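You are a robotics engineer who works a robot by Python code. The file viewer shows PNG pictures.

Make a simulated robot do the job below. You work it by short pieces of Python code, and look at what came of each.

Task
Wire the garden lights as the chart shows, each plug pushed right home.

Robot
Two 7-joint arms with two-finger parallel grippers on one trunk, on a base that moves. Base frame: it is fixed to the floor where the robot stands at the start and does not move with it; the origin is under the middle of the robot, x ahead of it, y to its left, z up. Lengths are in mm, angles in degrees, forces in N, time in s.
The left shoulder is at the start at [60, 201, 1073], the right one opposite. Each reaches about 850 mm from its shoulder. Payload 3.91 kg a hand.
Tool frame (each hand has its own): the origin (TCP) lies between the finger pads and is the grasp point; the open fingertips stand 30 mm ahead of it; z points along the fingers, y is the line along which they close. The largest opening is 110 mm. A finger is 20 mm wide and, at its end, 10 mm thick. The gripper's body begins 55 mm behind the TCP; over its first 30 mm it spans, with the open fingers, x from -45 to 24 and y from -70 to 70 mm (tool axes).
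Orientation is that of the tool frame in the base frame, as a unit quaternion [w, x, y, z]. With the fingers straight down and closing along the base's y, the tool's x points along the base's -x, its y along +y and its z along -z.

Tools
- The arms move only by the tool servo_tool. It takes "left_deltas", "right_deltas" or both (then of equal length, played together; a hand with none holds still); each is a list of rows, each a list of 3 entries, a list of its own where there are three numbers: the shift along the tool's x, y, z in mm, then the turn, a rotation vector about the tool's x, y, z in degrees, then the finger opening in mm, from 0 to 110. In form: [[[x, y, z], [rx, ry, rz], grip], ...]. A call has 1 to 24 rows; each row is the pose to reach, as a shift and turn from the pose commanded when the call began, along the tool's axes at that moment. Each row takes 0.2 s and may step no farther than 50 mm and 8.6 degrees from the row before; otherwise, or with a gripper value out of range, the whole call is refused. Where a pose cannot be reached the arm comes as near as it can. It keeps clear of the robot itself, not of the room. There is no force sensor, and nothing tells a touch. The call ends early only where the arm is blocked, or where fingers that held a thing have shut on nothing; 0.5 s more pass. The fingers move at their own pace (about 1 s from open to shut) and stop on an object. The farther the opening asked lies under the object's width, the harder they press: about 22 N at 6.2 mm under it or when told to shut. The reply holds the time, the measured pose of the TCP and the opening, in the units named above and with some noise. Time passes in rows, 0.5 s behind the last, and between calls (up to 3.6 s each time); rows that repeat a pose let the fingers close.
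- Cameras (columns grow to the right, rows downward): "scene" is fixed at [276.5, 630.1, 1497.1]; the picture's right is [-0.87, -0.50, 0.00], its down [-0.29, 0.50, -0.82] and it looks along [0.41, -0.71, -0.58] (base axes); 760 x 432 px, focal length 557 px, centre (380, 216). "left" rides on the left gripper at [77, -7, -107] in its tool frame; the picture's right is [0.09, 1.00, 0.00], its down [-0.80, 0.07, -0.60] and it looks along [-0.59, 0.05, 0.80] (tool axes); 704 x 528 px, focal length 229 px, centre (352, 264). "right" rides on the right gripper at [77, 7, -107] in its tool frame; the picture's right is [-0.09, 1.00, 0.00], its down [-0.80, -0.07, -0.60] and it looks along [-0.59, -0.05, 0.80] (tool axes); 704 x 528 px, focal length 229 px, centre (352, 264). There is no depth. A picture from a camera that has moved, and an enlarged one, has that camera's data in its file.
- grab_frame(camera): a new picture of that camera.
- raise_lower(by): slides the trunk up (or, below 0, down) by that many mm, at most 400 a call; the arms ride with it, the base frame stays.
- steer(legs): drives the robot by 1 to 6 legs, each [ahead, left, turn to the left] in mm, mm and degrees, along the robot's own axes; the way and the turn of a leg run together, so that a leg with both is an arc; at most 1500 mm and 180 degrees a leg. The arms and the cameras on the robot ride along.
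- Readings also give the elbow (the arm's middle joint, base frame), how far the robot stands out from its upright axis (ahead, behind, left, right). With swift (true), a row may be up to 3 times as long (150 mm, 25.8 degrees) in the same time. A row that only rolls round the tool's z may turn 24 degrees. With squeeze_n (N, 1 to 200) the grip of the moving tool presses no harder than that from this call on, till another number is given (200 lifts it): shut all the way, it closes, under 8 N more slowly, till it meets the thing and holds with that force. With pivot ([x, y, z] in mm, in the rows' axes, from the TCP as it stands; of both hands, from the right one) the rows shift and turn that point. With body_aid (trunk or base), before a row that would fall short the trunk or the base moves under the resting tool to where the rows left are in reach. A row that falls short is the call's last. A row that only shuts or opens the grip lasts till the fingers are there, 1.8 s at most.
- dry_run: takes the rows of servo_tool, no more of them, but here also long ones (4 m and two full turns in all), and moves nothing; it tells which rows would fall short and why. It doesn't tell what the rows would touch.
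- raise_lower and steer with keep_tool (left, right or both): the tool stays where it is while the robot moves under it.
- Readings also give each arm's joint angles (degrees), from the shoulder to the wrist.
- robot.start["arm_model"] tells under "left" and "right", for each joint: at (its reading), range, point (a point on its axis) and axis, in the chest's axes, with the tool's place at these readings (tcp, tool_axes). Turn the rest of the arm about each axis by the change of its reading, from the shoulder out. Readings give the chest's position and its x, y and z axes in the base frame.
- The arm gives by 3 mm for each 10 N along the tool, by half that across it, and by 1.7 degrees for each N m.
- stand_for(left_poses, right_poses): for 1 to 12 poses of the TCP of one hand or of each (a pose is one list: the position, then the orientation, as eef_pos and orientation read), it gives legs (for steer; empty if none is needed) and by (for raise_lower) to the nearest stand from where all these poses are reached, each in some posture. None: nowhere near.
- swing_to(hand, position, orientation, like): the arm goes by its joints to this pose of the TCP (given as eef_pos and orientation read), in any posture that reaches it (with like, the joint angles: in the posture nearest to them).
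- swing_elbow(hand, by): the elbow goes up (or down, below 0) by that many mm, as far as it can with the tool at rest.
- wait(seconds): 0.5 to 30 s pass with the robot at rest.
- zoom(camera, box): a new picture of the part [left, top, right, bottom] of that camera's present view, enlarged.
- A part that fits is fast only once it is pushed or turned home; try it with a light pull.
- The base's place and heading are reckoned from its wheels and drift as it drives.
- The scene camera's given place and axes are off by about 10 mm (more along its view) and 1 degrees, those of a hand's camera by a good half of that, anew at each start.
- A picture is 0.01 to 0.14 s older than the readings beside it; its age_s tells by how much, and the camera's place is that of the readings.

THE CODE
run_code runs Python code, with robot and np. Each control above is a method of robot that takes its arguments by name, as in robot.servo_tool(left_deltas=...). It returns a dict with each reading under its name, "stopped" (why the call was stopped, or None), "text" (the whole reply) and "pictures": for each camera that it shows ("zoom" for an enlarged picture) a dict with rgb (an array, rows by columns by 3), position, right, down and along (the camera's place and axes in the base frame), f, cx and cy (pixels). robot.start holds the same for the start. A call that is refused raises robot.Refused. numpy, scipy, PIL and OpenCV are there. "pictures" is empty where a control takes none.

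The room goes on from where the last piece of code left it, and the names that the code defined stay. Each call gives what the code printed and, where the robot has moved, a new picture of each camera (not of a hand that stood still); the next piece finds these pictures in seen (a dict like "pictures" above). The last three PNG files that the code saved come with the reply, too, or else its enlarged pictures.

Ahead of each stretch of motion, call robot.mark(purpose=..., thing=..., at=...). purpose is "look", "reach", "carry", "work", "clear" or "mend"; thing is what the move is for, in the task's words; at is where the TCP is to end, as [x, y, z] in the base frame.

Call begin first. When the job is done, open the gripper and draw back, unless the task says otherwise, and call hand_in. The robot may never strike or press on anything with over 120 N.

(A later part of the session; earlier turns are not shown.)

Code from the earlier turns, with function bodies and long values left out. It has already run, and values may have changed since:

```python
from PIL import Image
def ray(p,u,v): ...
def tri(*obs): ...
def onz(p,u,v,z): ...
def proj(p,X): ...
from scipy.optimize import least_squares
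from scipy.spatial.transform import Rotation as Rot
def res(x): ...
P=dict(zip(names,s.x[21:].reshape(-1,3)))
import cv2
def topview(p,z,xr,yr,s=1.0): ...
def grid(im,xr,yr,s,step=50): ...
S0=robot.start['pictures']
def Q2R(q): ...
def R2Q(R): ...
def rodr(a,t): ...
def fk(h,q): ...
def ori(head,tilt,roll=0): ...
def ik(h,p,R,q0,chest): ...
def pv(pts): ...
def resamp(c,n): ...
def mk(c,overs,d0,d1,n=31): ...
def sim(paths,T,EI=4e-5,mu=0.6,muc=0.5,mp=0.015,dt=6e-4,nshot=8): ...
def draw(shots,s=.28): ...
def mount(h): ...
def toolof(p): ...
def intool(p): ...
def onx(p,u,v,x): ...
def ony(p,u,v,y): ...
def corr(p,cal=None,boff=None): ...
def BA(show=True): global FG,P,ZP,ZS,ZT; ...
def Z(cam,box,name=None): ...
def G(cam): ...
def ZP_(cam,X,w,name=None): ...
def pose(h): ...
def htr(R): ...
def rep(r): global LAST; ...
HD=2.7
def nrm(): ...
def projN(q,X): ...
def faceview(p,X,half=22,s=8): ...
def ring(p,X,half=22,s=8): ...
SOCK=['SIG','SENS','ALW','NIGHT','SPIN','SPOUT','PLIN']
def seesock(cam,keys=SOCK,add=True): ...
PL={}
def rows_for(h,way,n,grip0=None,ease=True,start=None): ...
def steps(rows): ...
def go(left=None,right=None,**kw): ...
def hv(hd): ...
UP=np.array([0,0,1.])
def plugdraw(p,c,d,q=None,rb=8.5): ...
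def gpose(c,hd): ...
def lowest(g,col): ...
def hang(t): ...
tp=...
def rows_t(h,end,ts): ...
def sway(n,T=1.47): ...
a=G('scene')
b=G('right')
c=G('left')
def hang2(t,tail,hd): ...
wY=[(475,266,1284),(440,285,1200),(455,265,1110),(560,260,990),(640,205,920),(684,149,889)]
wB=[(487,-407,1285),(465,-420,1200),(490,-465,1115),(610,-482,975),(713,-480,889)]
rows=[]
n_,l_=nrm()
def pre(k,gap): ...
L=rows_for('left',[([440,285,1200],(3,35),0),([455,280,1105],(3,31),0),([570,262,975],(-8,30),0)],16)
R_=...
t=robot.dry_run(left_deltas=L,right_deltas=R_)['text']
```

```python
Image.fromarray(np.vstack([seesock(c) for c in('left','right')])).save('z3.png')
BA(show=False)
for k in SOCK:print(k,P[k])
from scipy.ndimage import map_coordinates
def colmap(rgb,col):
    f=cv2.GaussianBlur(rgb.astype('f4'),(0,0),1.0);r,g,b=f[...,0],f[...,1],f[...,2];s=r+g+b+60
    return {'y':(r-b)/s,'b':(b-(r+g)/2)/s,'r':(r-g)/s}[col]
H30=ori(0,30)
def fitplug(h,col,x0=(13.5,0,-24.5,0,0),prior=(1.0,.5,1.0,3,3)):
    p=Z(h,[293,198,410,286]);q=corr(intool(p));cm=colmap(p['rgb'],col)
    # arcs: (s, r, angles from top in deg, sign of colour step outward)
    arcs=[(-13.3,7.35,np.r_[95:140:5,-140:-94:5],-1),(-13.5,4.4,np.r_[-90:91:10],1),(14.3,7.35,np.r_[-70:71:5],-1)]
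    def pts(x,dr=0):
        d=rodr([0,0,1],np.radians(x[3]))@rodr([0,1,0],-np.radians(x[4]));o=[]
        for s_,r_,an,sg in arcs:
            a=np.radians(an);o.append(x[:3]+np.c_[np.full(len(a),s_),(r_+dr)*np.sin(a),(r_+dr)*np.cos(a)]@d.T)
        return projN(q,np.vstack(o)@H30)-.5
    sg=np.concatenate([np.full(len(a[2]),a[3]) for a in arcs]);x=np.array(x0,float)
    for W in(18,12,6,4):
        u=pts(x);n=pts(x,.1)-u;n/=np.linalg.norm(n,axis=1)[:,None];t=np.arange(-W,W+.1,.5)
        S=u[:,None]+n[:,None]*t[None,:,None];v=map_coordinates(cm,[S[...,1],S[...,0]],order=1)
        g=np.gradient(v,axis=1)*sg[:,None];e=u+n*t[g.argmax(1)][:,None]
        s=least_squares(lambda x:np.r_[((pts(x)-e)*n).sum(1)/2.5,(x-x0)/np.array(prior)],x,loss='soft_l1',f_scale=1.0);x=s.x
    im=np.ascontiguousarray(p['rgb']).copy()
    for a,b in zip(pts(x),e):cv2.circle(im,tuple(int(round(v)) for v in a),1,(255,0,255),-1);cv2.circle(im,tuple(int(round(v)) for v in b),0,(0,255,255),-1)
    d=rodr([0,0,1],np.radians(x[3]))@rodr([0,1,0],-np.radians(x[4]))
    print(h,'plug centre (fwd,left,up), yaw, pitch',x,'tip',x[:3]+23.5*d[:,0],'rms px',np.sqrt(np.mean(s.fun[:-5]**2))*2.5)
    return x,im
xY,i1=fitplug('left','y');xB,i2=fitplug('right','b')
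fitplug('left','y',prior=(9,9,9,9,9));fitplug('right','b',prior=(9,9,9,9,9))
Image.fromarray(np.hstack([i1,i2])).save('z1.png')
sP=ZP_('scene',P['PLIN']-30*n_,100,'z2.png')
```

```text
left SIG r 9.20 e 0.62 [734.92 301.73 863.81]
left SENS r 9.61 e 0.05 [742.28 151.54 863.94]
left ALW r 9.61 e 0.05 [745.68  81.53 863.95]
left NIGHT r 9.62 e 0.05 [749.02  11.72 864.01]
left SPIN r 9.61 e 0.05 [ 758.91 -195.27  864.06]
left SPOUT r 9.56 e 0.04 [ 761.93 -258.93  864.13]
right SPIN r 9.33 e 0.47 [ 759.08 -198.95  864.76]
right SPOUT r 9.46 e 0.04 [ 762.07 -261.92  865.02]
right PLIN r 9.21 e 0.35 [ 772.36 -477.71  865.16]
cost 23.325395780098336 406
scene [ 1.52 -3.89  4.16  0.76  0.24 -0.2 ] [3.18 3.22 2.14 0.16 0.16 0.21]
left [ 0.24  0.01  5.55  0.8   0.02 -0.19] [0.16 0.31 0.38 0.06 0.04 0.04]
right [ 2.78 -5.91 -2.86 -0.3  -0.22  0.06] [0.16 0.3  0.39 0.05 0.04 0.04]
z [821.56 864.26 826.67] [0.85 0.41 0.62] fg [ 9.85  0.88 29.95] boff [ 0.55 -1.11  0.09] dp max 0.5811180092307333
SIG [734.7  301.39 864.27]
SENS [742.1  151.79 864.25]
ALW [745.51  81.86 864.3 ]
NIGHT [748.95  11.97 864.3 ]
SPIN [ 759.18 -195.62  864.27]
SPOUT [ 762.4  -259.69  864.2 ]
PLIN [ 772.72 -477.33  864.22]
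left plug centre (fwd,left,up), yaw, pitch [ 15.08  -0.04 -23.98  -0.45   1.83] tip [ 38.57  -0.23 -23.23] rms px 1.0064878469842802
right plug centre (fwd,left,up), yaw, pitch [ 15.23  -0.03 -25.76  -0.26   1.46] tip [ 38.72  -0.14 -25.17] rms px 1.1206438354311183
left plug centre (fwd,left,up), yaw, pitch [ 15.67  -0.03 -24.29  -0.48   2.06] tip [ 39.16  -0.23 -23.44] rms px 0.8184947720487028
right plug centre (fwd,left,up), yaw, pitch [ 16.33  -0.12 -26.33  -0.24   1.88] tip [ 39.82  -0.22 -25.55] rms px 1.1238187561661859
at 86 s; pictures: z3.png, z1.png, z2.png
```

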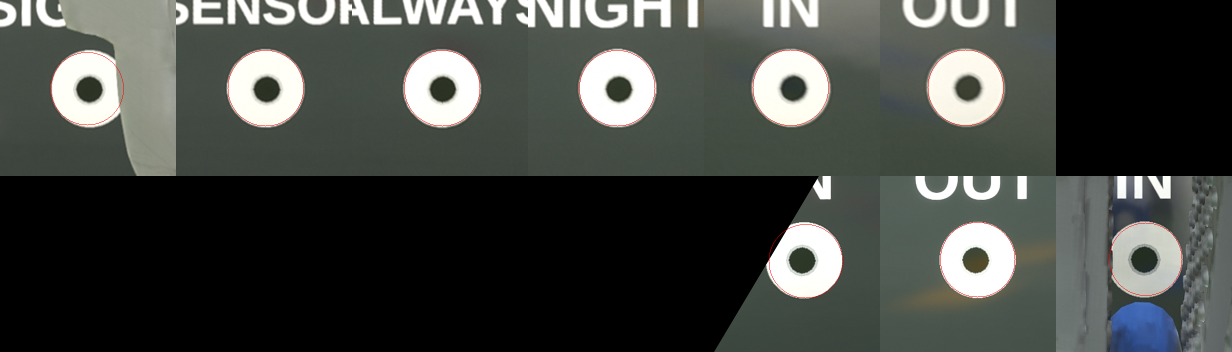

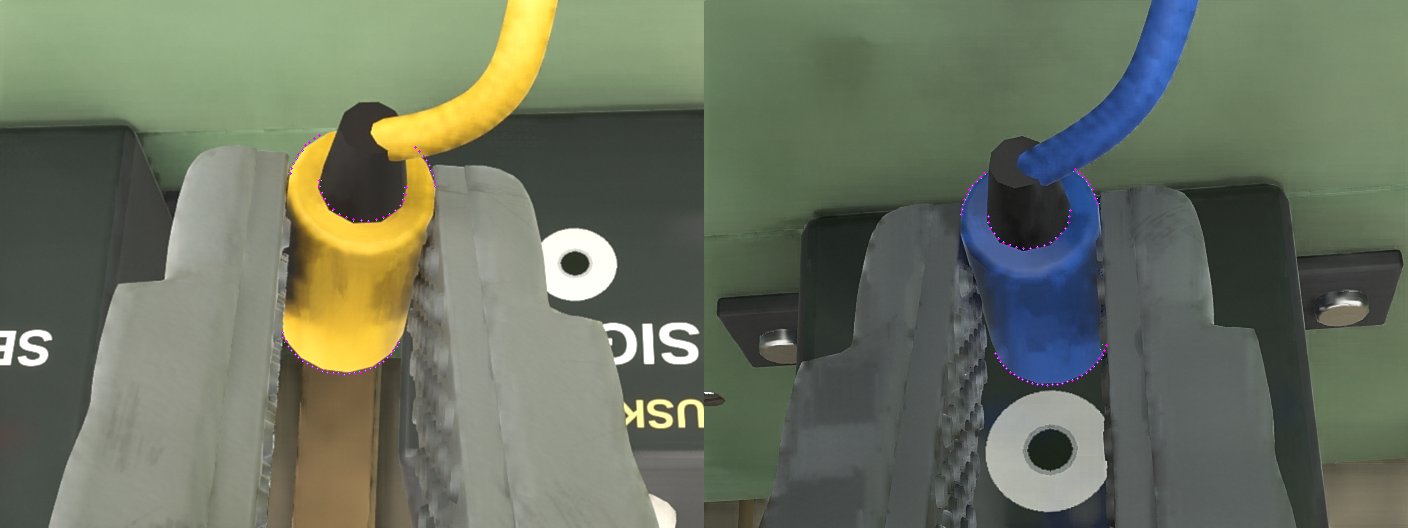

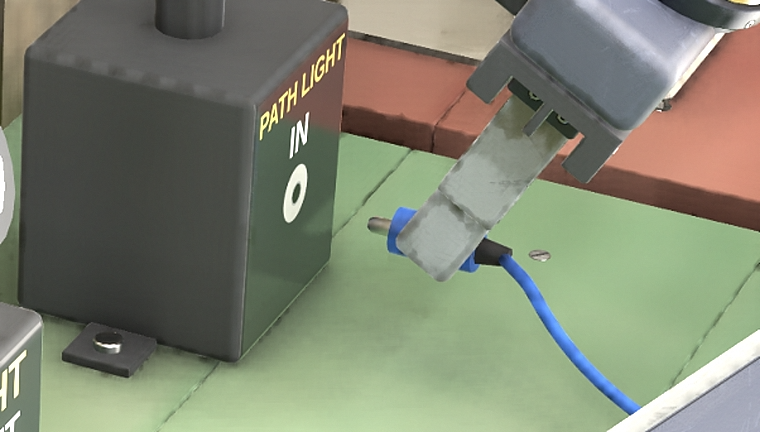

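```python
pr,Rr=pose('right');print('blue tip by scene',ony(corr(sP),368,224,pr[1]+1.7)-pr,'tail',ony(corr(sP),510,257,pr[1]-.4)-pr)
def sockrel(h,k):
    """socket centre in the hand's levelled frame (fwd,left,up)"""
    p=Z(h,[293,215,410,303]);q=corr(p);s=8;half=22;im=faceview(p,P[k],half,s);g=cv2.GaussianBlur(im.min(2).astype('f4'),(0,0),1.2)
    n,l=nrm();c=np.array([half*s-.5]*2)
    tm=np.zeros((121,121),'f4');cv2.circle(tm,(60,60),58,1,-1);cv2.circle(tm,(60,60),27,-3.6,-1)
    sc=cv2.filter2D(g,-1,tm)[126:226,126:226];c=np.array(np.unravel_index(sc.argmax(),sc.shape))[::-1]+126.
    out=[]
    for r0,sg,W in((9.6,-1,12),(3.3,1,7)):
        a=np.radians(np.arange(0,360,4));nn=np.c_[np.cos(a),np.sin(a)];t=r0*s+np.arange(-W,W+.1,.25)
        S=c+nn[:,None]*t[None,:,None];v=map_coordinates(g,[S[...,1],S[...,0]],order=3);gr=np.gradient(v,axis=1)*sg
        e=c+nn*t[gr.argmax(1)][:,None];e=e[gr.max(1)>.6*np.percentile(gr.max(1),85)]
        so=least_squares(lambda x:np.linalg.norm(e-x[:2],axis=1)-x[2],np.r_[c,r0*s],loss='cauchy',f_scale=.5).x;out.append(so)
        cv2.circle(im,(int(so[0]*16),int(so[1]*16)),int(so[2]*16),(255,0,0),1,cv2.LINE_AA,4)
    pt,Rt=toolof(p);res=[]
    for so in out:
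        a=(so[:2]+.5)/s-half;X=P[k]-a[0]*l-[0,0,a[1]];res.append(H30@Rt.T@(X-pt))
    cam=H30@Rt.T@(q['position']-pt);bysize=cam+(res[0]-cam)*9.6/(out[0][2]/s)
    print(k,'ring',res[0],'r',round(out[0][2]/s,2),'by size',bysize,'| hole',res[1],'r',round(out[1][2]/s,2))
    return res[0],bysize,np.hstack([p['rgb'],cv2.resize(im,(528,528))])
L=rows_for('left',[([602,258,915],(-8,30),0),([645,205,892],(-3,30),0),(pre('SENS',22)-.8*UP,(HD,29),0)],8)
print(steps(L));r=go(L)
a,b,im=sockrel('left','SENS');Image.fromarray(im).save('z1.png')
xY,i1=fitplug('left','y')
sP=ZP_('scene',P['SENS']-30*n_,126,'z2.png')
```

```text
blue tip by scene [ 37.29   1.7  -26.62] tail [-10.61  -0.4  -26.22]
(np.float64(36.2), np.float64(2.9))
t 88.4 stopped: None chest [74.9, -178.6, 1071.8]
left [682.1 149.3 890.7] cam-derived [681.92 148.69 889.23] [ 2.72 28.95 -0.1 ] w 13.6 q [-8.2, 47.7, -34.8, 89.1, 39.0, 17.9, -45.8]
right [ 708.2 -477.8  888.6] cam-derived [ 709.08 -477.62  887.67] [ 2.85 30.09 -0.29] w 13.8 q [8.5, 46.4, -5.3, 84.7, -22.5, 16.7, 0.3]
SENS ring [ 60.72  -0.94 -25.11] r 9.64 by size [ 59.99  -0.97 -24.79] | hole [ 60.73  -0.98 -25.35] r 3.23
left plug centre (fwd,left,up), yaw, pitch [ 14.92  -0.02 -24.09  -0.19   1.08] tip [ 38.42  -0.1  -23.64] rms px 1.3647471451305675
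at 88 s; pictures: scene, left, z1.png, z2.png
```

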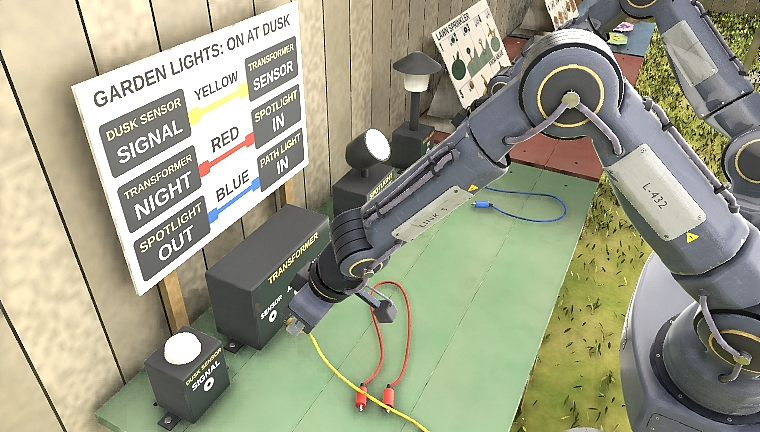

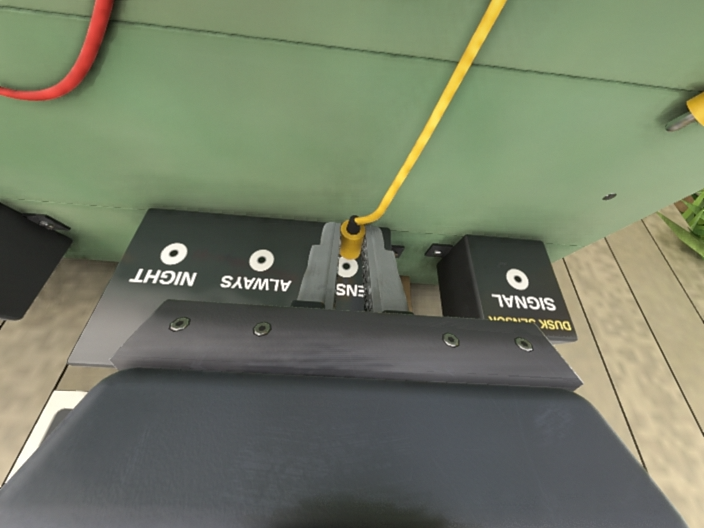

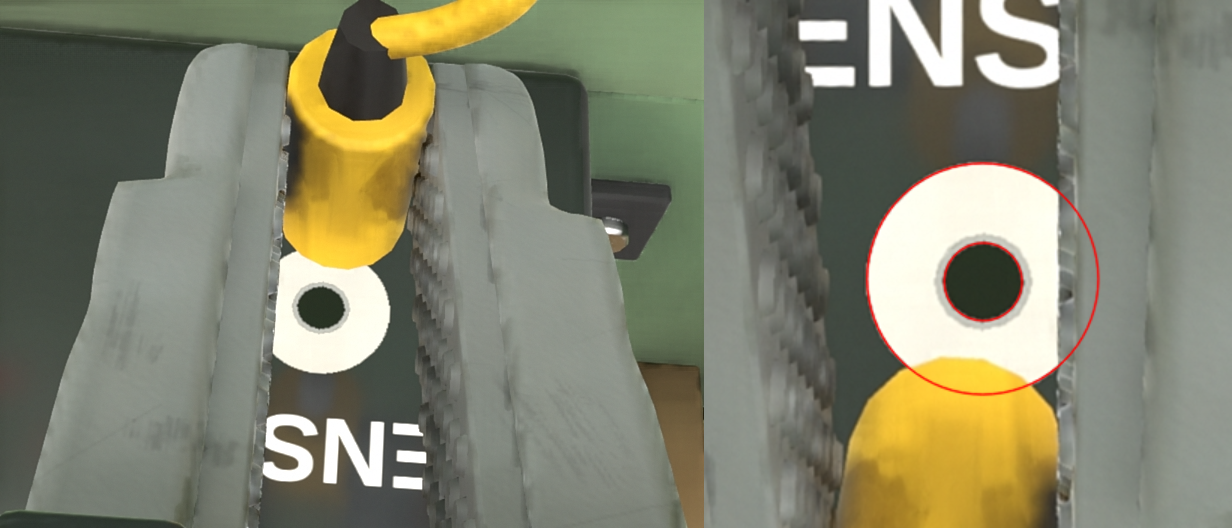

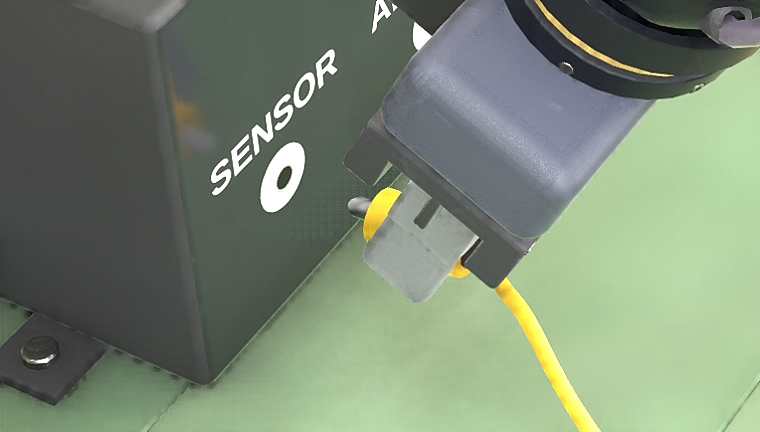

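```python
o,_=ring(sP,P['SENS']);print(o)
def scenerel(sp,k,u,v,lat):
    o,_=ring(sp,P[k]);X=o[3] if o and o[2]<.3 else P[k];n,l=nrm();oo,d=ray(corr(sp),u,v);t=(lat-(oo-X)@l)/(d@l);D=oo+t*d-X
    return np.array([D@n,D@l,D[2]])
print('tip rel socket',scenerel(sP,'SENS',349,205,.85))
pl,Rl=pose('left');print(Rl@H30.T@np.array([22.3,-.85,-1.55]))
s_=Z('scene',[315,360,442,432],'z1.png')
```

```text
(array([282.83, 177.29]), np.float64(9.546375859126865), np.float64(0.04668042097453454), array([742.09, 151.89, 864.42]))
tip rel socket [-21.84   0.85   0.68]
[22.28  0.2  -1.96]
at 88 s; pictures: z1.png
```

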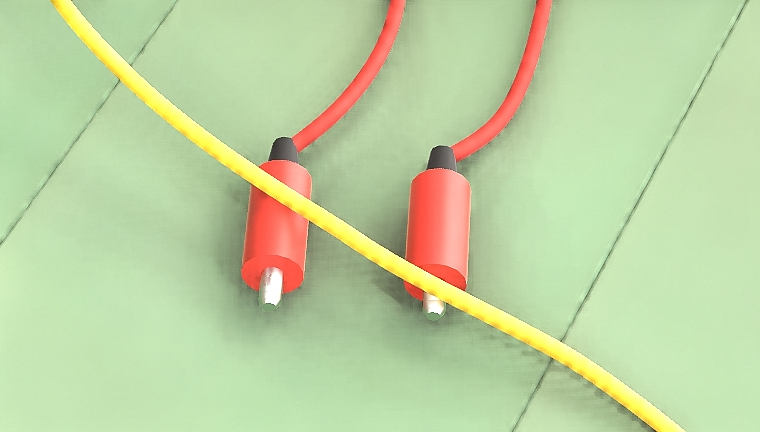

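```python
def fine(h,seq,dtilt=0,dhead=0,tip=(37.5,0,-24.5)):
    """seq: list of (fwd,left,up,grip) shifts of the pin's tip along the socket's axes"""
    p0,R0=pose(h);n,l=nrm();dR=rodr([0,0,1],np.radians(dhead))@rodr(l,-np.radians(dtilt));t=R0@H30.T@np.array(tip)
    rv=np.degrees(Rot.from_matrix(R0.T@dR@R0).as_rotvec()).tolist()
    return [[(R0.T@(f*n+s*l+u*UP+t-dR@t)).tolist(),rv,float(g)] for f,s,u,g in seq]
robot.mark(purpose='work',thing='yellow plug into TRANSFORMER SENSOR',at=pre('SENS',-9).tolist())
r=go(fine('left',[(7,-.6,-.8,0),(15,-.85,-1.1,0),(20,-.85,-1.1,0)],dtilt=.7))
a,b,im=sockrel('left','SENS');Image.fromarray(im).save('z1.png')
xY,i1=fitplug('left','y')
sP=ZP_('scene',P['SENS']-10*n_,80,'z2.png')
```

```text
t 89.4 stopped: None chest [75.1, -178.9, 1072.5]
left [702.5 148.4 886.9] cam-derived [702.21 148.47 886.49] [ 2.65 29.75 -0.11] w 13.6 q [-7.6, 50.4, -34.6, 84.8, 39.0, 19.0, -44.4]
right [ 708.3 -477.8  888.5] cam-derived [ 709.17 -477.61  887.55] [ 2.85 30.08 -0.28] w 13.8 q [8.5, 46.4, -5.3, 84.7, -22.5, 16.7, 0.3]
SENS ring [ 40.09   0.98 -22.34] r 9.41 by size [ 43.22   1.13 -23.84] | hole [ 40.09   0.91 -22.9 ] r 3.3
left plug centre (fwd,left,up), yaw, pitch [ 14.96  -0.08 -24.06  -0.4    1.33] tip [ 38.45  -0.24 -23.52] rms px 1.1845513741860305
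at 89 s; pictures: scene, left, z1.png, z2.png
```

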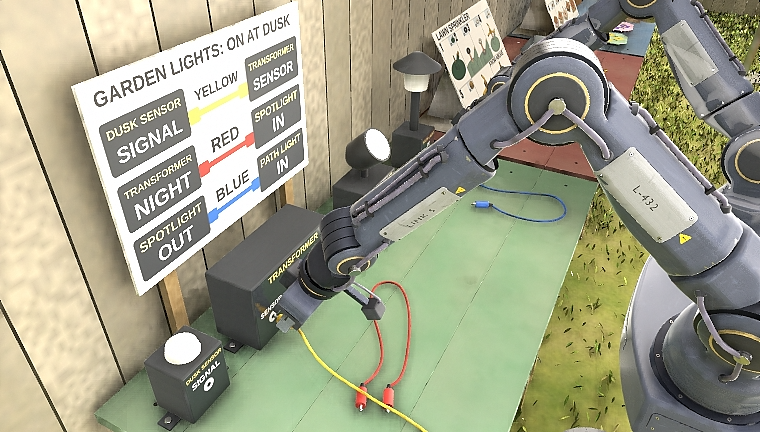

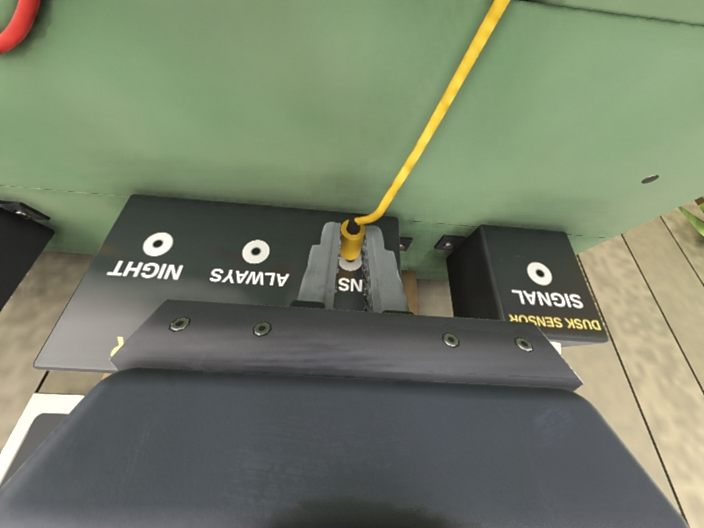

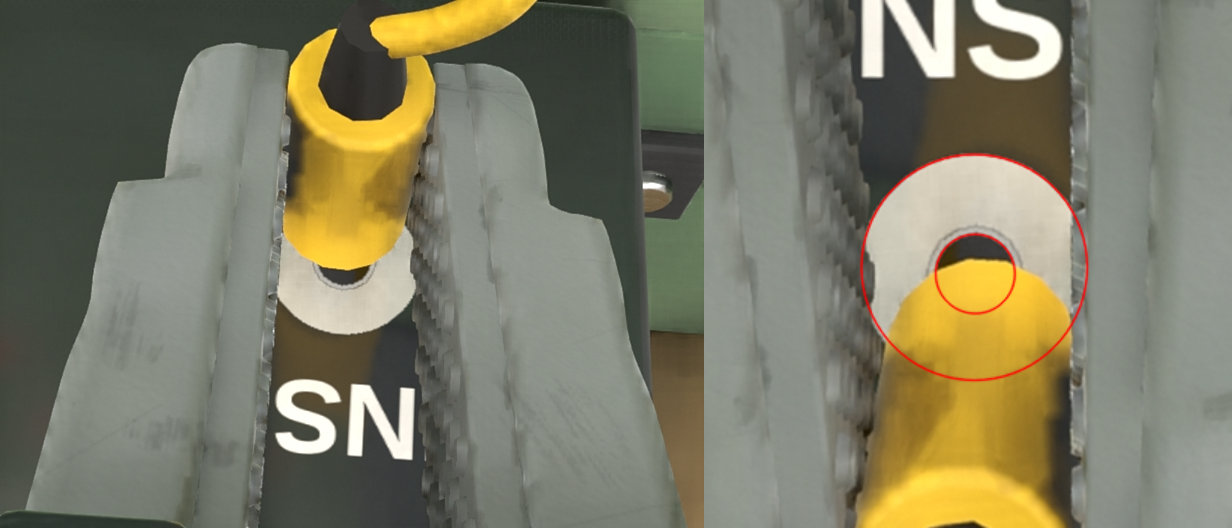

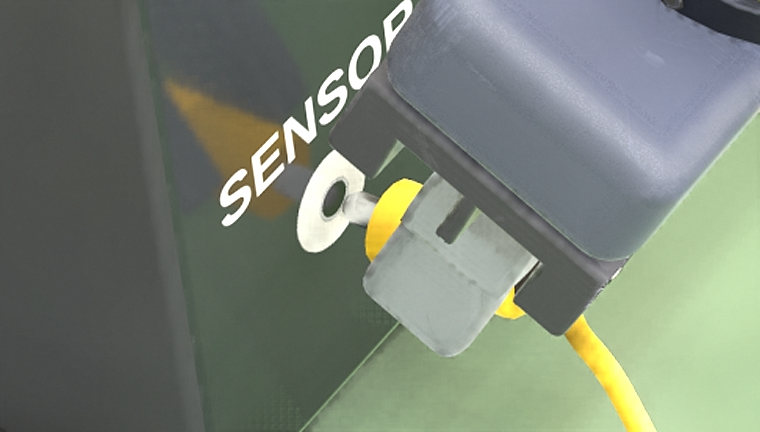

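```python
print('tip rel socket',scenerel(sP,'SENS',346,205,-1.1))
a,b,im=sockrel('left','SENS')
seesock('left',['SIG','ALW','NIGHT'],add=False)
print([P[k] for k in ['SIG','ALW','NIGHT']])
```

```text
tip rel socket [-1.8 -1.1 -1.7]
SENS ring [ 40.09   0.99 -22.34] r 9.41 by size [ 43.25   1.13 -23.86] | hole [ 40.09   0.91 -22.9 ] r 3.3
left SIG r 9.48 e 0.04 [734.76 300.07 863.89]
left ALW r 9.53 e 0.05 [745.53  81.41 863.64]
left NIGHT r 9.51 e 0.05 [748.97  11.68 863.56]
[array([734.7 , 301.39, 864.27]), array([745.51,  81.86, 864.3 ]), array([748.95,  11.97, 864.3 ])]
at 89 s; pictures: 368_zoom.png, 371_zoom.png, 374_zoom.png
```

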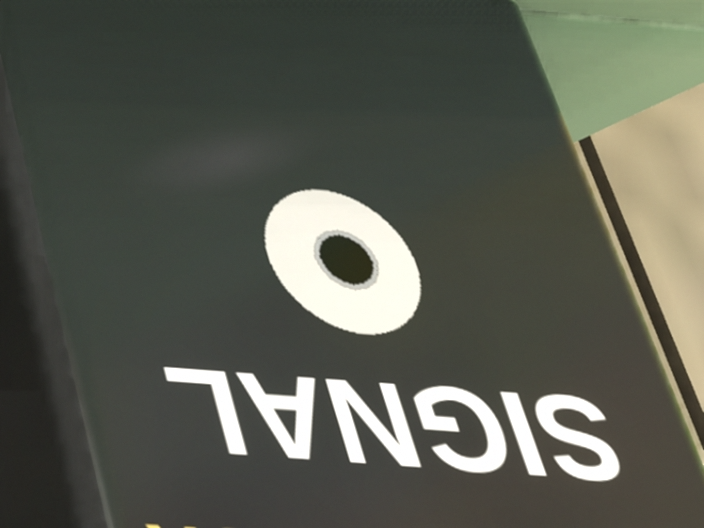

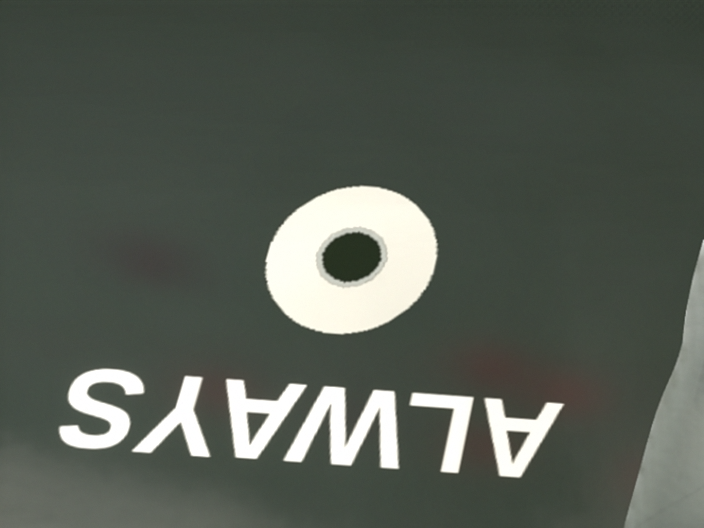

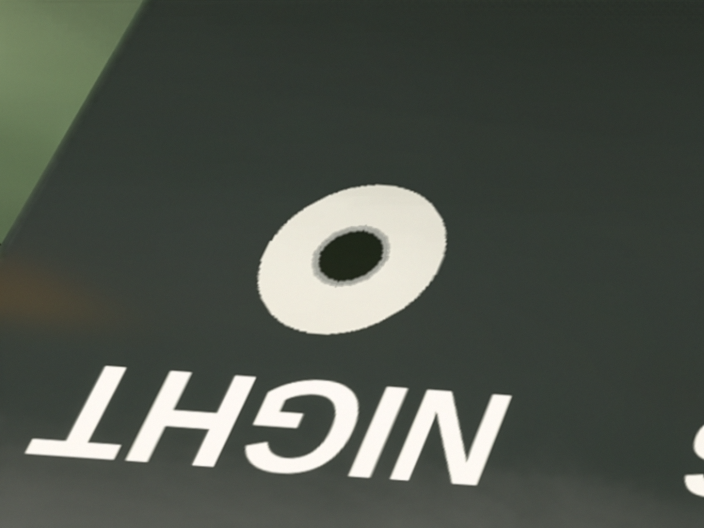

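```python
r=go(fine('left',[(1,1.1,1.3,0),(4,1.1,1.3,0),(8,1.1,1.3,0),(11.5,1.1,1.3,0)]))
xY,i1=fitplug('left','y');Image.fromarray(i1).save('z1.png')
sP=ZP_('scene',P['SENS']-10*n_,80,'z2.png')
```

```text
t 90.4 stopped: None chest [73.3, -178.3, 1073.2]
left [708.1 148.8 889.8] cam-derived [709.08 149.57 888.55] [ 2.54 29.16 -0.26] w 13.6 q [-7.9, 51.8, -35.9, 82.0, 38.4, 21.5, -42.7]
right [ 707.9 -478.9  888.4] cam-derived [ 707.63 -477.91  887.28] [ 2.83 30.15 -0.22] w 13.8 q [8.5, 46.5, -5.3, 84.5, -22.4, 16.7, 0.3]
left plug centre (fwd,left,up), yaw, pitch [ 14.6   -0.09 -23.94  -0.47   1.04] tip [ 38.1   -0.28 -23.51] rms px 1.0904650698094547
at 90 s; pictures: scene, left, z1.png, z2.png
```

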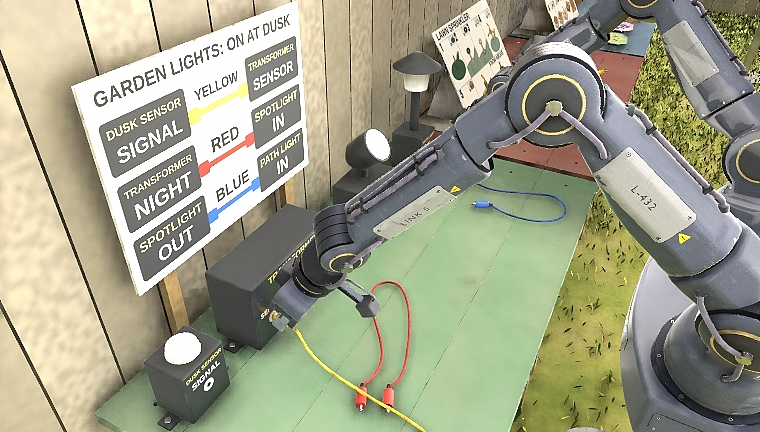

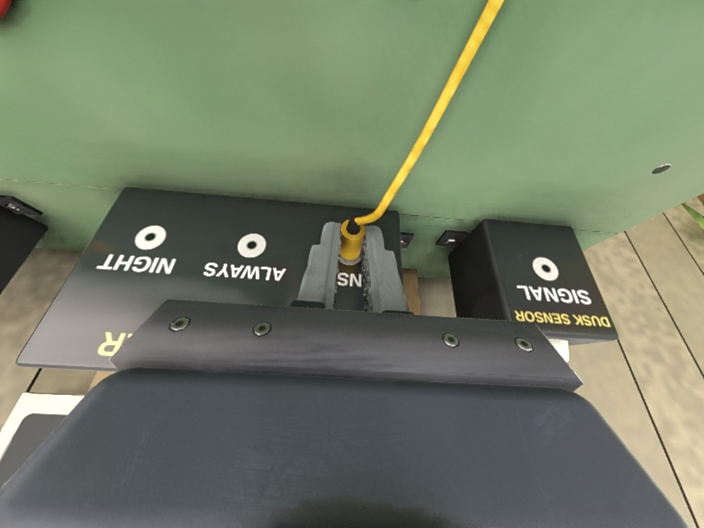

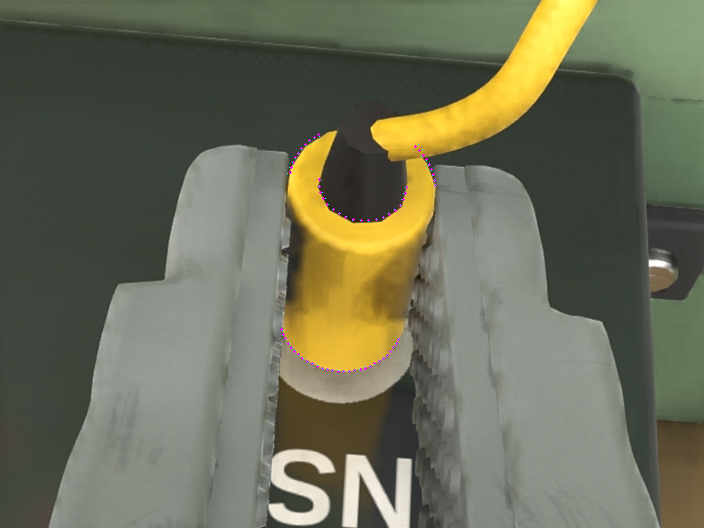

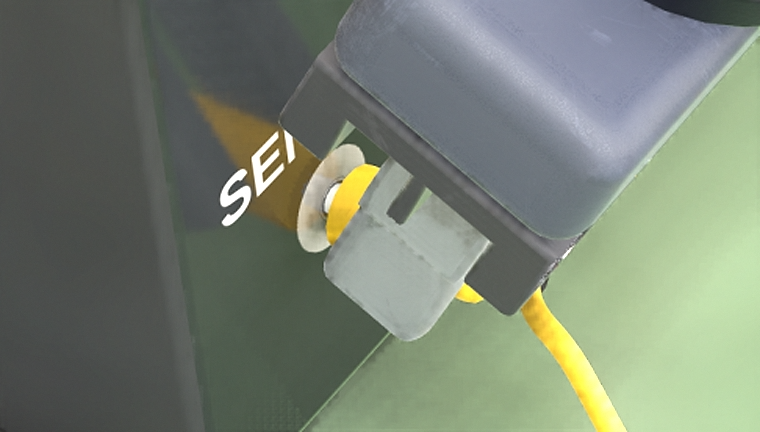

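```python
r=go(fine('left',[(2,0,0,0),(4,0,0,0),(5.5,0,0,0)]))
xY,i1=fitplug('left','y');Image.fromarray(i1).save('z1.png')
sP=ZP_('scene',P['SENS']-10*n_,80,'z2.png')
```

```text
t 91.2 stopped: None chest [73.2, -178.3, 1073.2]
left [711.7 150.1 888.7] cam-derived [713.55 149.68 887.46] [ 2.68 29.07 -0.24] w 13.9 q [-7.9, 52.6, -36.3, 80.7, 38.2, 22.3, -42.0]
right [ 707.9 -479.   888.5] cam-derived [ 707.64 -478.04  887.41] [ 2.81 30.16 -0.23] w 13.8 q [8.5, 46.5, -5.3, 84.5, -22.4, 16.7, 0.3]
left plug centre (fwd,left,up), yaw, pitch [ 14.75  -0.04 -23.96  -0.27   1.29] tip [ 38.24  -0.16 -23.43] rms px 0.9369450248535894
at 91 s; pictures: scene, left, z1.png, z2.png
```

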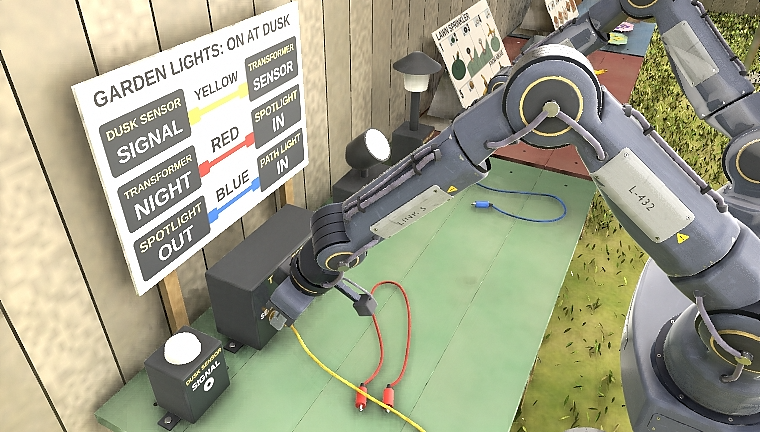

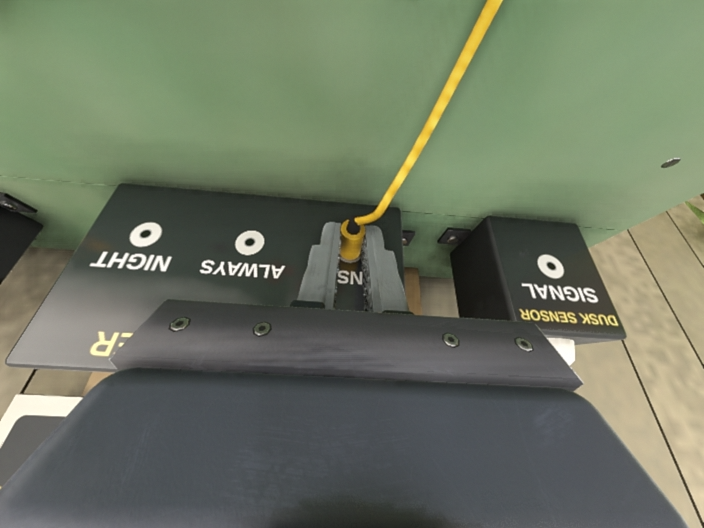

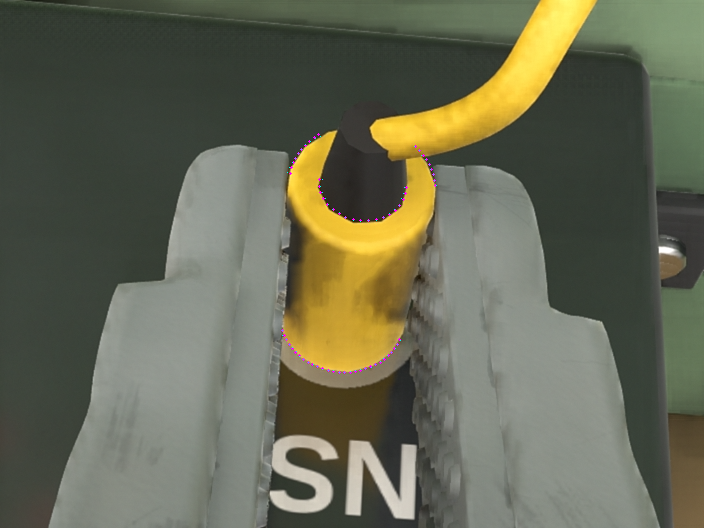

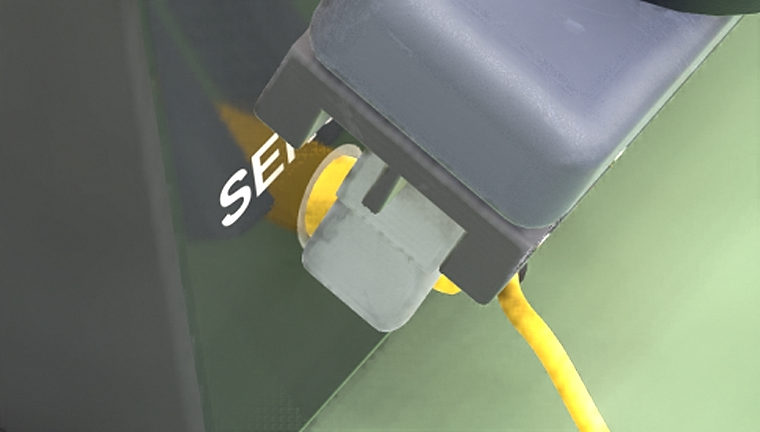

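```python
r=go(fine('left',[(2,0,0,0),(3,0,0,0),(0,0,0,0),(-5,0,0,0),(-7.8,0,0,0)]))
xY,i1=fitplug('left','y');Image.fromarray(i1).save('z1.png')
sP=ZP_('scene',P['SENS']-10*n_,80,'z2.png')
```

```text
t 92.6 stopped: None chest [75.2, -178.6, 1072.1]
left [713.4 149.1 888.6] cam-derived [713.88 149.92 887.97] [ 2.74 29.83 -0.15] w 13.9 q [-7.6, 51.9, -35.4, 81.9, 38.4, 20.6, -42.8]
right [ 707.3 -477.2  887.2] cam-derived [ 708.98 -478.7   886.78] [ 2.86 30.1  -0.28] w 13.8 q [8.4, 46.3, -5.3, 84.7, -22.5, 16.7, 0.3]
left plug centre (fwd,left,up), yaw, pitch [ 14.54  -0.02 -23.85  -0.04   2.44] tip [ 38.02  -0.03 -22.86] rms px 1.0931359790435018
at 93 s; pictures: scene, z1.png, z2.png
```

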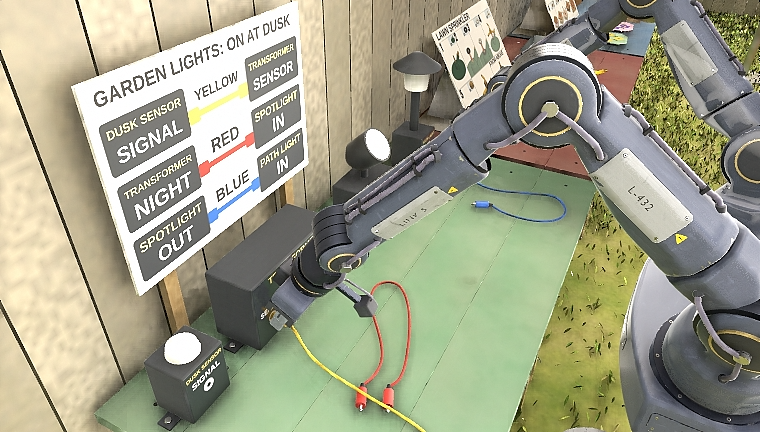

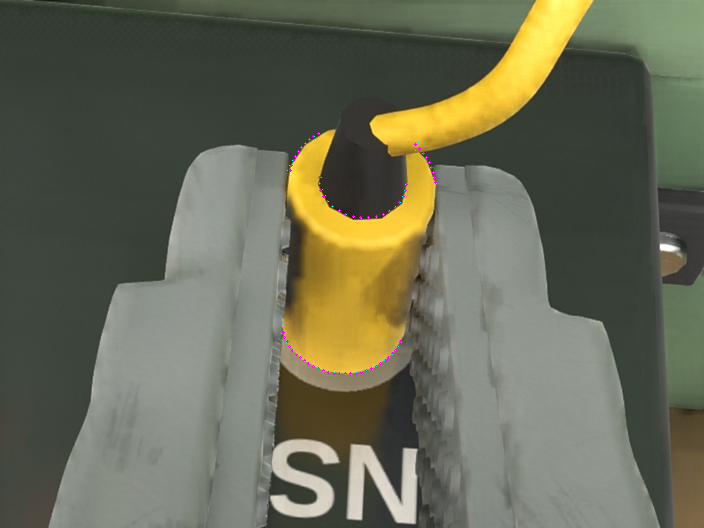

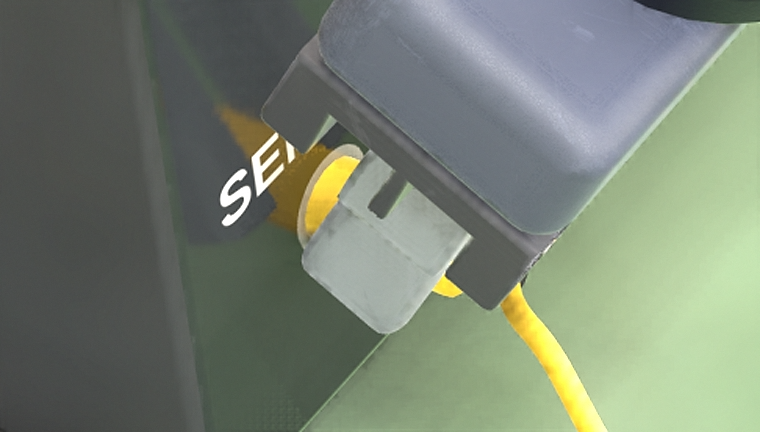

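```python
g=G('left');Image.fromarray(g['rgb']).save('z1.png');lY=Z('left',[587,0,704,88],'z2.png')
import glob,os
print(sorted(glob.glob('*left*'))[-12:])
```

```text
[]
at 93 s; pictures: z1.png, z2.png
```

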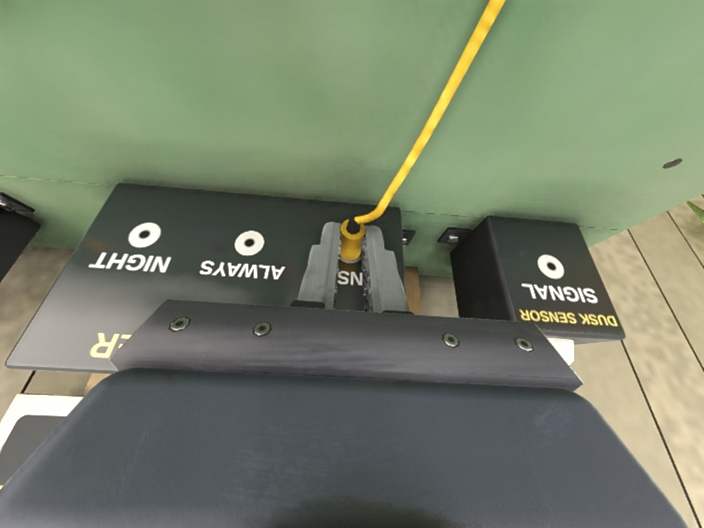

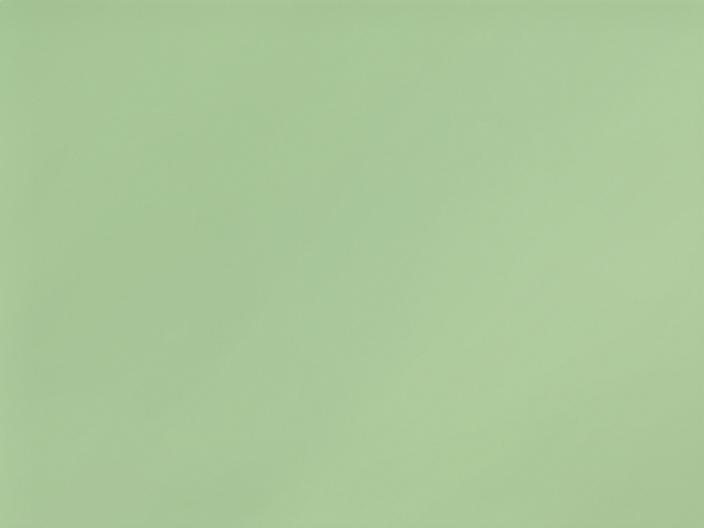

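```python
def fakecam(h,p,a):
    t,Rm=mount(h);R=ori(*a);Rc=R@Rm
    return corr(dict(position=np.array(p)+R@t,right=Rc[:,0],down=Rc[:,1],along=Rc[:,2],f=228.6,cx=352,cy=264,cam=h))
q=fakecam('left',[571.22,264.7,973.86],(-7.82,29.82,-.05));tip=onz(q,400,154,ZP);tail=onz(q,408,109,ZP);print(tip,tail)
q=fakecam('left',[681.92,148.69,889.23],(2.72,28.95,-.1));print(onz(q,668,127,ZP),onz(q,695,115,ZP))
def plug_from(tip,tail):
    d=tip-tail;return ((tip+tail)/2,float(np.degrees(np.arctan2(d[1],d[0]))))
PL['Y2']=plug_from(tip,tail);print(PL['Y2']);gY=gpose(*PL['Y2'])
def release_rows(h,way,n,op=32,fw=1.5):
    p0,R0=pose(h);first=fine(h,[(fw,0,0,op)])
    rows=rows_for(h,[(p0+32*UP-10*nrm()[0],(HD,30),op)]+way,n,grip0=op)
    return [[[0,0,0],[0,0,0],op]]+rows
L=release_rows('left',[([640,245,938],((HD+PL['Y2'][1])/2,30),32),(gY+50*UP,(PL['Y2'][1],30),32)],9)
print(steps(L))
robot.mark(purpose='clear',thing='yellow plug in TRANSFORMER SENSOR',at=[704,149,920])
r=go(L[:1])
robot.mark(purpose='reach',thing='second yellow plug',at=gY.tolist())
r=go(L[1:])
lY=ZP_('left',PL['Y2'][0],150);Image.fromarray(plugdraw(lY,PL['Y2'][0],hv(PL['Y2'][1]),rb=7.5)).save('z1.png')
sP=ZP_('scene',P['SENS']-10*n_,100,'z2.png')
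```

```text
[622.55 303.67 826.67] [578.48 304.57 826.67]
[621.51 295.59 826.67] [614.96 299.9  826.67]
(array([600.52, 304.12, 826.67]), -1.1609005305511038)
(np.float64(39.5), np.float64(0.7))
t 93.7 stopped: None chest [74.8, -179.9, 1072.4]
left [711.9 152.4 889.9] cam-derived [711.67 150.92 888.03] [ 2.88 29.86 -0.15] w 31.8 q [-7.6, 51.7, -35.4, 82.1, 38.3, 20.7, -42.8]
right [ 706.8 -476.9  887.1] cam-derived [ 708.47 -478.52  886.75] [ 2.89 30.08 -0.27] w 13.8 q [8.5, 46.4, -5.3, 84.7, -22.5, 16.7, 0.3]
t 96.0 stopped: None chest [75.9, -177.6, 1074.3]
left [584.9 306.2 904.8] cam-derived [585.24 305.36 902.64] [-1.27 30.14  0.  ] w 31.8 q [19.7, 34.5, -24.9, 92.8, 44.7, 25.3, -79.0]
right [ 708.3 -479.5  887.4] cam-derived [ 707.6  -477.7   887.89] [ 2.94 30.01 -0.26] w 13.8 q [8.5, 46.5, -5.3, 84.6, -22.5, 16.6, 0.3]
at 96 s; pictures: scene, left, z1.png, z2.png
```

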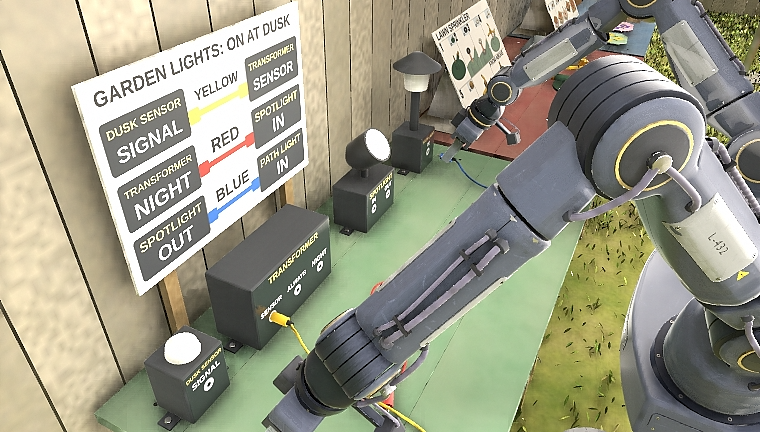

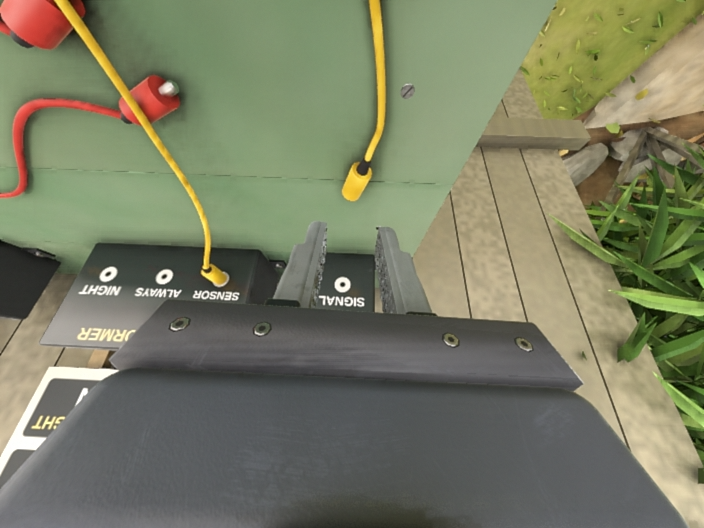

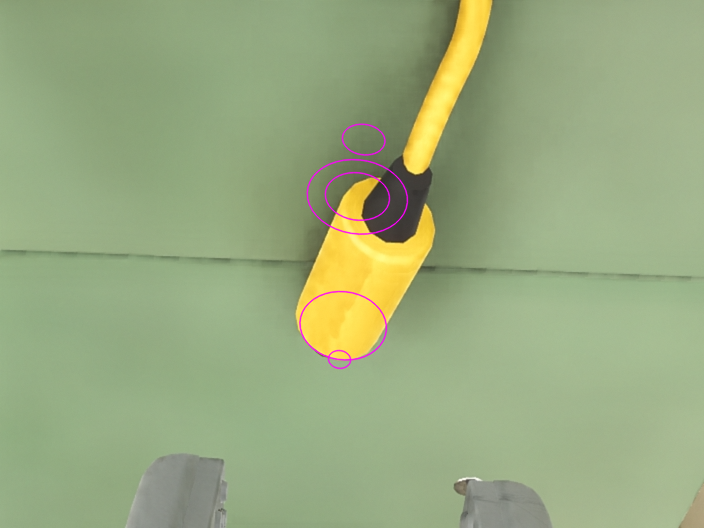

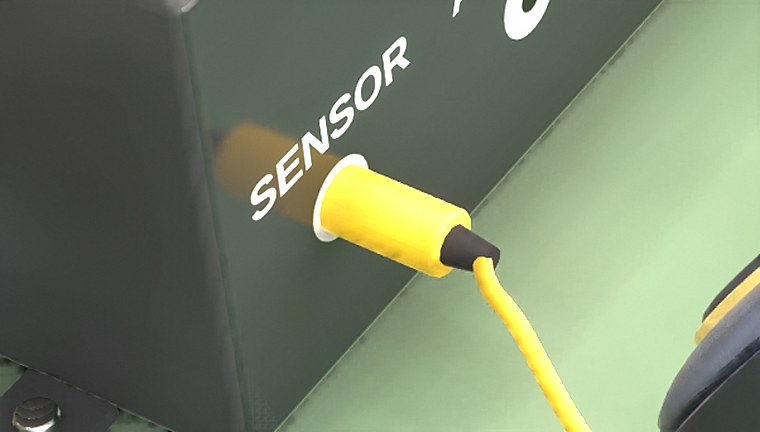

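```python
def pdir(hd,pi):return rodr([0,0,1],np.radians(hd))@rodr([0,1,0],-np.radians(pi))
def fitlying(ps,col,c0,hd0,pi0=0,zprior=.5,piprior=5,Ws=(20,12,6,4)):
    qs=[corr(p) for p in ps];cms=[colmap(p['rgb'],col) for p in ps];x=np.r_[c0,hd0,pi0]
    def model(x,q):
        D=pdir(*x[3:]);cam=D.T@(q['position']-x[:3]);a0=np.arctan2(cam[1],cam[2]);da=np.arccos(7.35/np.hypot(cam[1],cam[2]));M=[]
        back=cam[0]<-13.5;front=cam[0]>14.5
        for s_ in np.linspace(-11,12,14):
            for sg in(-1,1):M.append((s_,7.35,a0+sg*da,0,1,-1))
        near=a0+np.linspace(-da,da,21)[1:-1];far=a0+np.linspace(da,2*np.pi-da,21)[1:-1]
        for a in (far[[0,1,2,3,-4,-3,-2,-1]] if back else near[[0,1,2,3,-4,-3,-2,-1]]):M.append((-13.3,7.35,a,-1*(not back),1*back,-1))
        if back:
            for a in near:M.append((-13.5,4.4,a,0,1,1))
        for a in (far if front else near):M.append((14.6,7.35,a,0 if (front or back) else 1,1*(front or back),-1))
        return np.array(M,float)
    def pts(x,q,M,e=0):
        r=M[:,1]+e*M[:,4];return projN(q,x[:3]+np.c_[M[:,0]+e*M[:,3],r*np.sin(M[:,2]),r*np.cos(M[:,2])]@pdir(*x[3:]).T)-.5
    for W in Ws:
        dat=[]
        for q,cm in zip(qs,cms):
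            M=model(x,q);u=pts(x,q,M);n=pts(x,q,M,.1)-u;n/=np.linalg.norm(n,axis=1)[:,None];t=np.arange(-W,W+.1,.5)
            S=u[:,None]+n[:,None]*t[None,:,None];v=map_coordinates(cm,[S[...,1],S[...,0]],order=1)
            g=np.gradient(v,axis=1)*M[:,5:6];dat.append((q,M,u+n*t[g.argmax(1)][:,None],n))
        f=lambda x:np.r_[np.concatenate([((pts(x,q,M)-e)*n).sum(1)/3 for q,M,e,n in dat]),(x[2]-ZP-14*np.sqrt(np.radians(x[4])**2+1e-4)+.14)/zprior,x[4]/piprior]
        s=least_squares(f,x,loss='soft_l1',f_scale=.7);x=s.x
    ims=[]
    for p,(q,M,e,n) in zip(ps,dat):
        im=np.ascontiguousarray(p['rgb']).copy()
        for a in pts(x,q,M):cv2.circle(im,tuple(int(round(v)) for v in a),1,(255,0,255) if col!='r' else (0,0,255),-1)
        ims.append(np.pad(im,((0,528-im.shape[0]),(0,0),(0,0))))
    print('lying fit',x,'rms',3*np.sqrt(np.mean(s.fun[:-2]**2)));return x,np.hstack(ims)
a=onz(corr(lY),390,218,ZP);b=onz(corr(lY),338,322,ZP);print(np.linalg.norm(a-b));c0,h0=plug_from(b,a)
x,im=fitlying([lY],'y',c0,h0);Image.fromarray(im).save('z1.png');xl=x
fitlying([lY],'y',c0,h0,zprior=20,piprior=30);
```

```text
24.585332120249877
lying fit [600.22 306.2  828.37 -14.12  -6.3 ] rms 1.4157864431393403
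lying fit [597.38 306.17 830.94 -13.81  -7.44] rms 1.4192020762424766
at 96 s; pictures: z1.png
```

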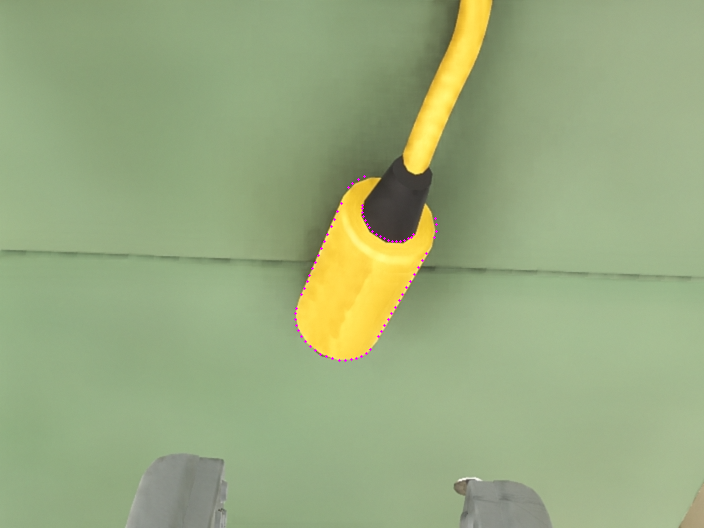

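```python
def gpose(c,hd):g=c-13.5*hv(hd);g[2]=851.0;return g
PL['Y2']=(xl[:3]-.7*hv(xl[3]),xl[3]);gY=gpose(*PL['Y2']);print(gY)
L=rows_for('left',[(gY+24*UP,(PL['Y2'][1]+1,30),32),(gY,(PL['Y2'][1],30),30)],6);print(steps(L))
L.append([L[-1][0],L[-1][1],0])
robot.mark(purpose='reach',thing='second yellow plug',at=gY.tolist())
r=go(L)
xY,i1=fitplug('left','y',x0=(13.5,0,-22.7,0,-6),prior=(1,.5,1,3,6));Image.fromarray(i1).save('z1.png')
```

```text
[586.44 309.66 851.  ]
(np.float64(15.1), np.float64(3.9))
t 99.1 stopped: None chest [74.6, -177.8, 1072.1]
left [585.5 308.5 851.4] cam-derived [584.59 308.95 849.35] [-13.9   29.67   0.  ] w 13.8 q [30.0, 41.4, -16.4, 87.2, 45.1, 29.4, -94.3]
right [ 708.3 -479.6  887.2] cam-derived [ 707.5  -477.74  887.79] [ 2.93 30.01 -0.27] w 13.8 q [8.4, 46.4, -5.3, 84.6, -22.4, 16.8, 0.3]
left plug centre (fwd,left,up), yaw, pitch [ 16.61  -0.07 -22.03   0.07  -5.81] tip [ 39.99  -0.04 -24.41] rms px 1.0461227845097727
at 99 s; pictures: scene, left, z1.png
```

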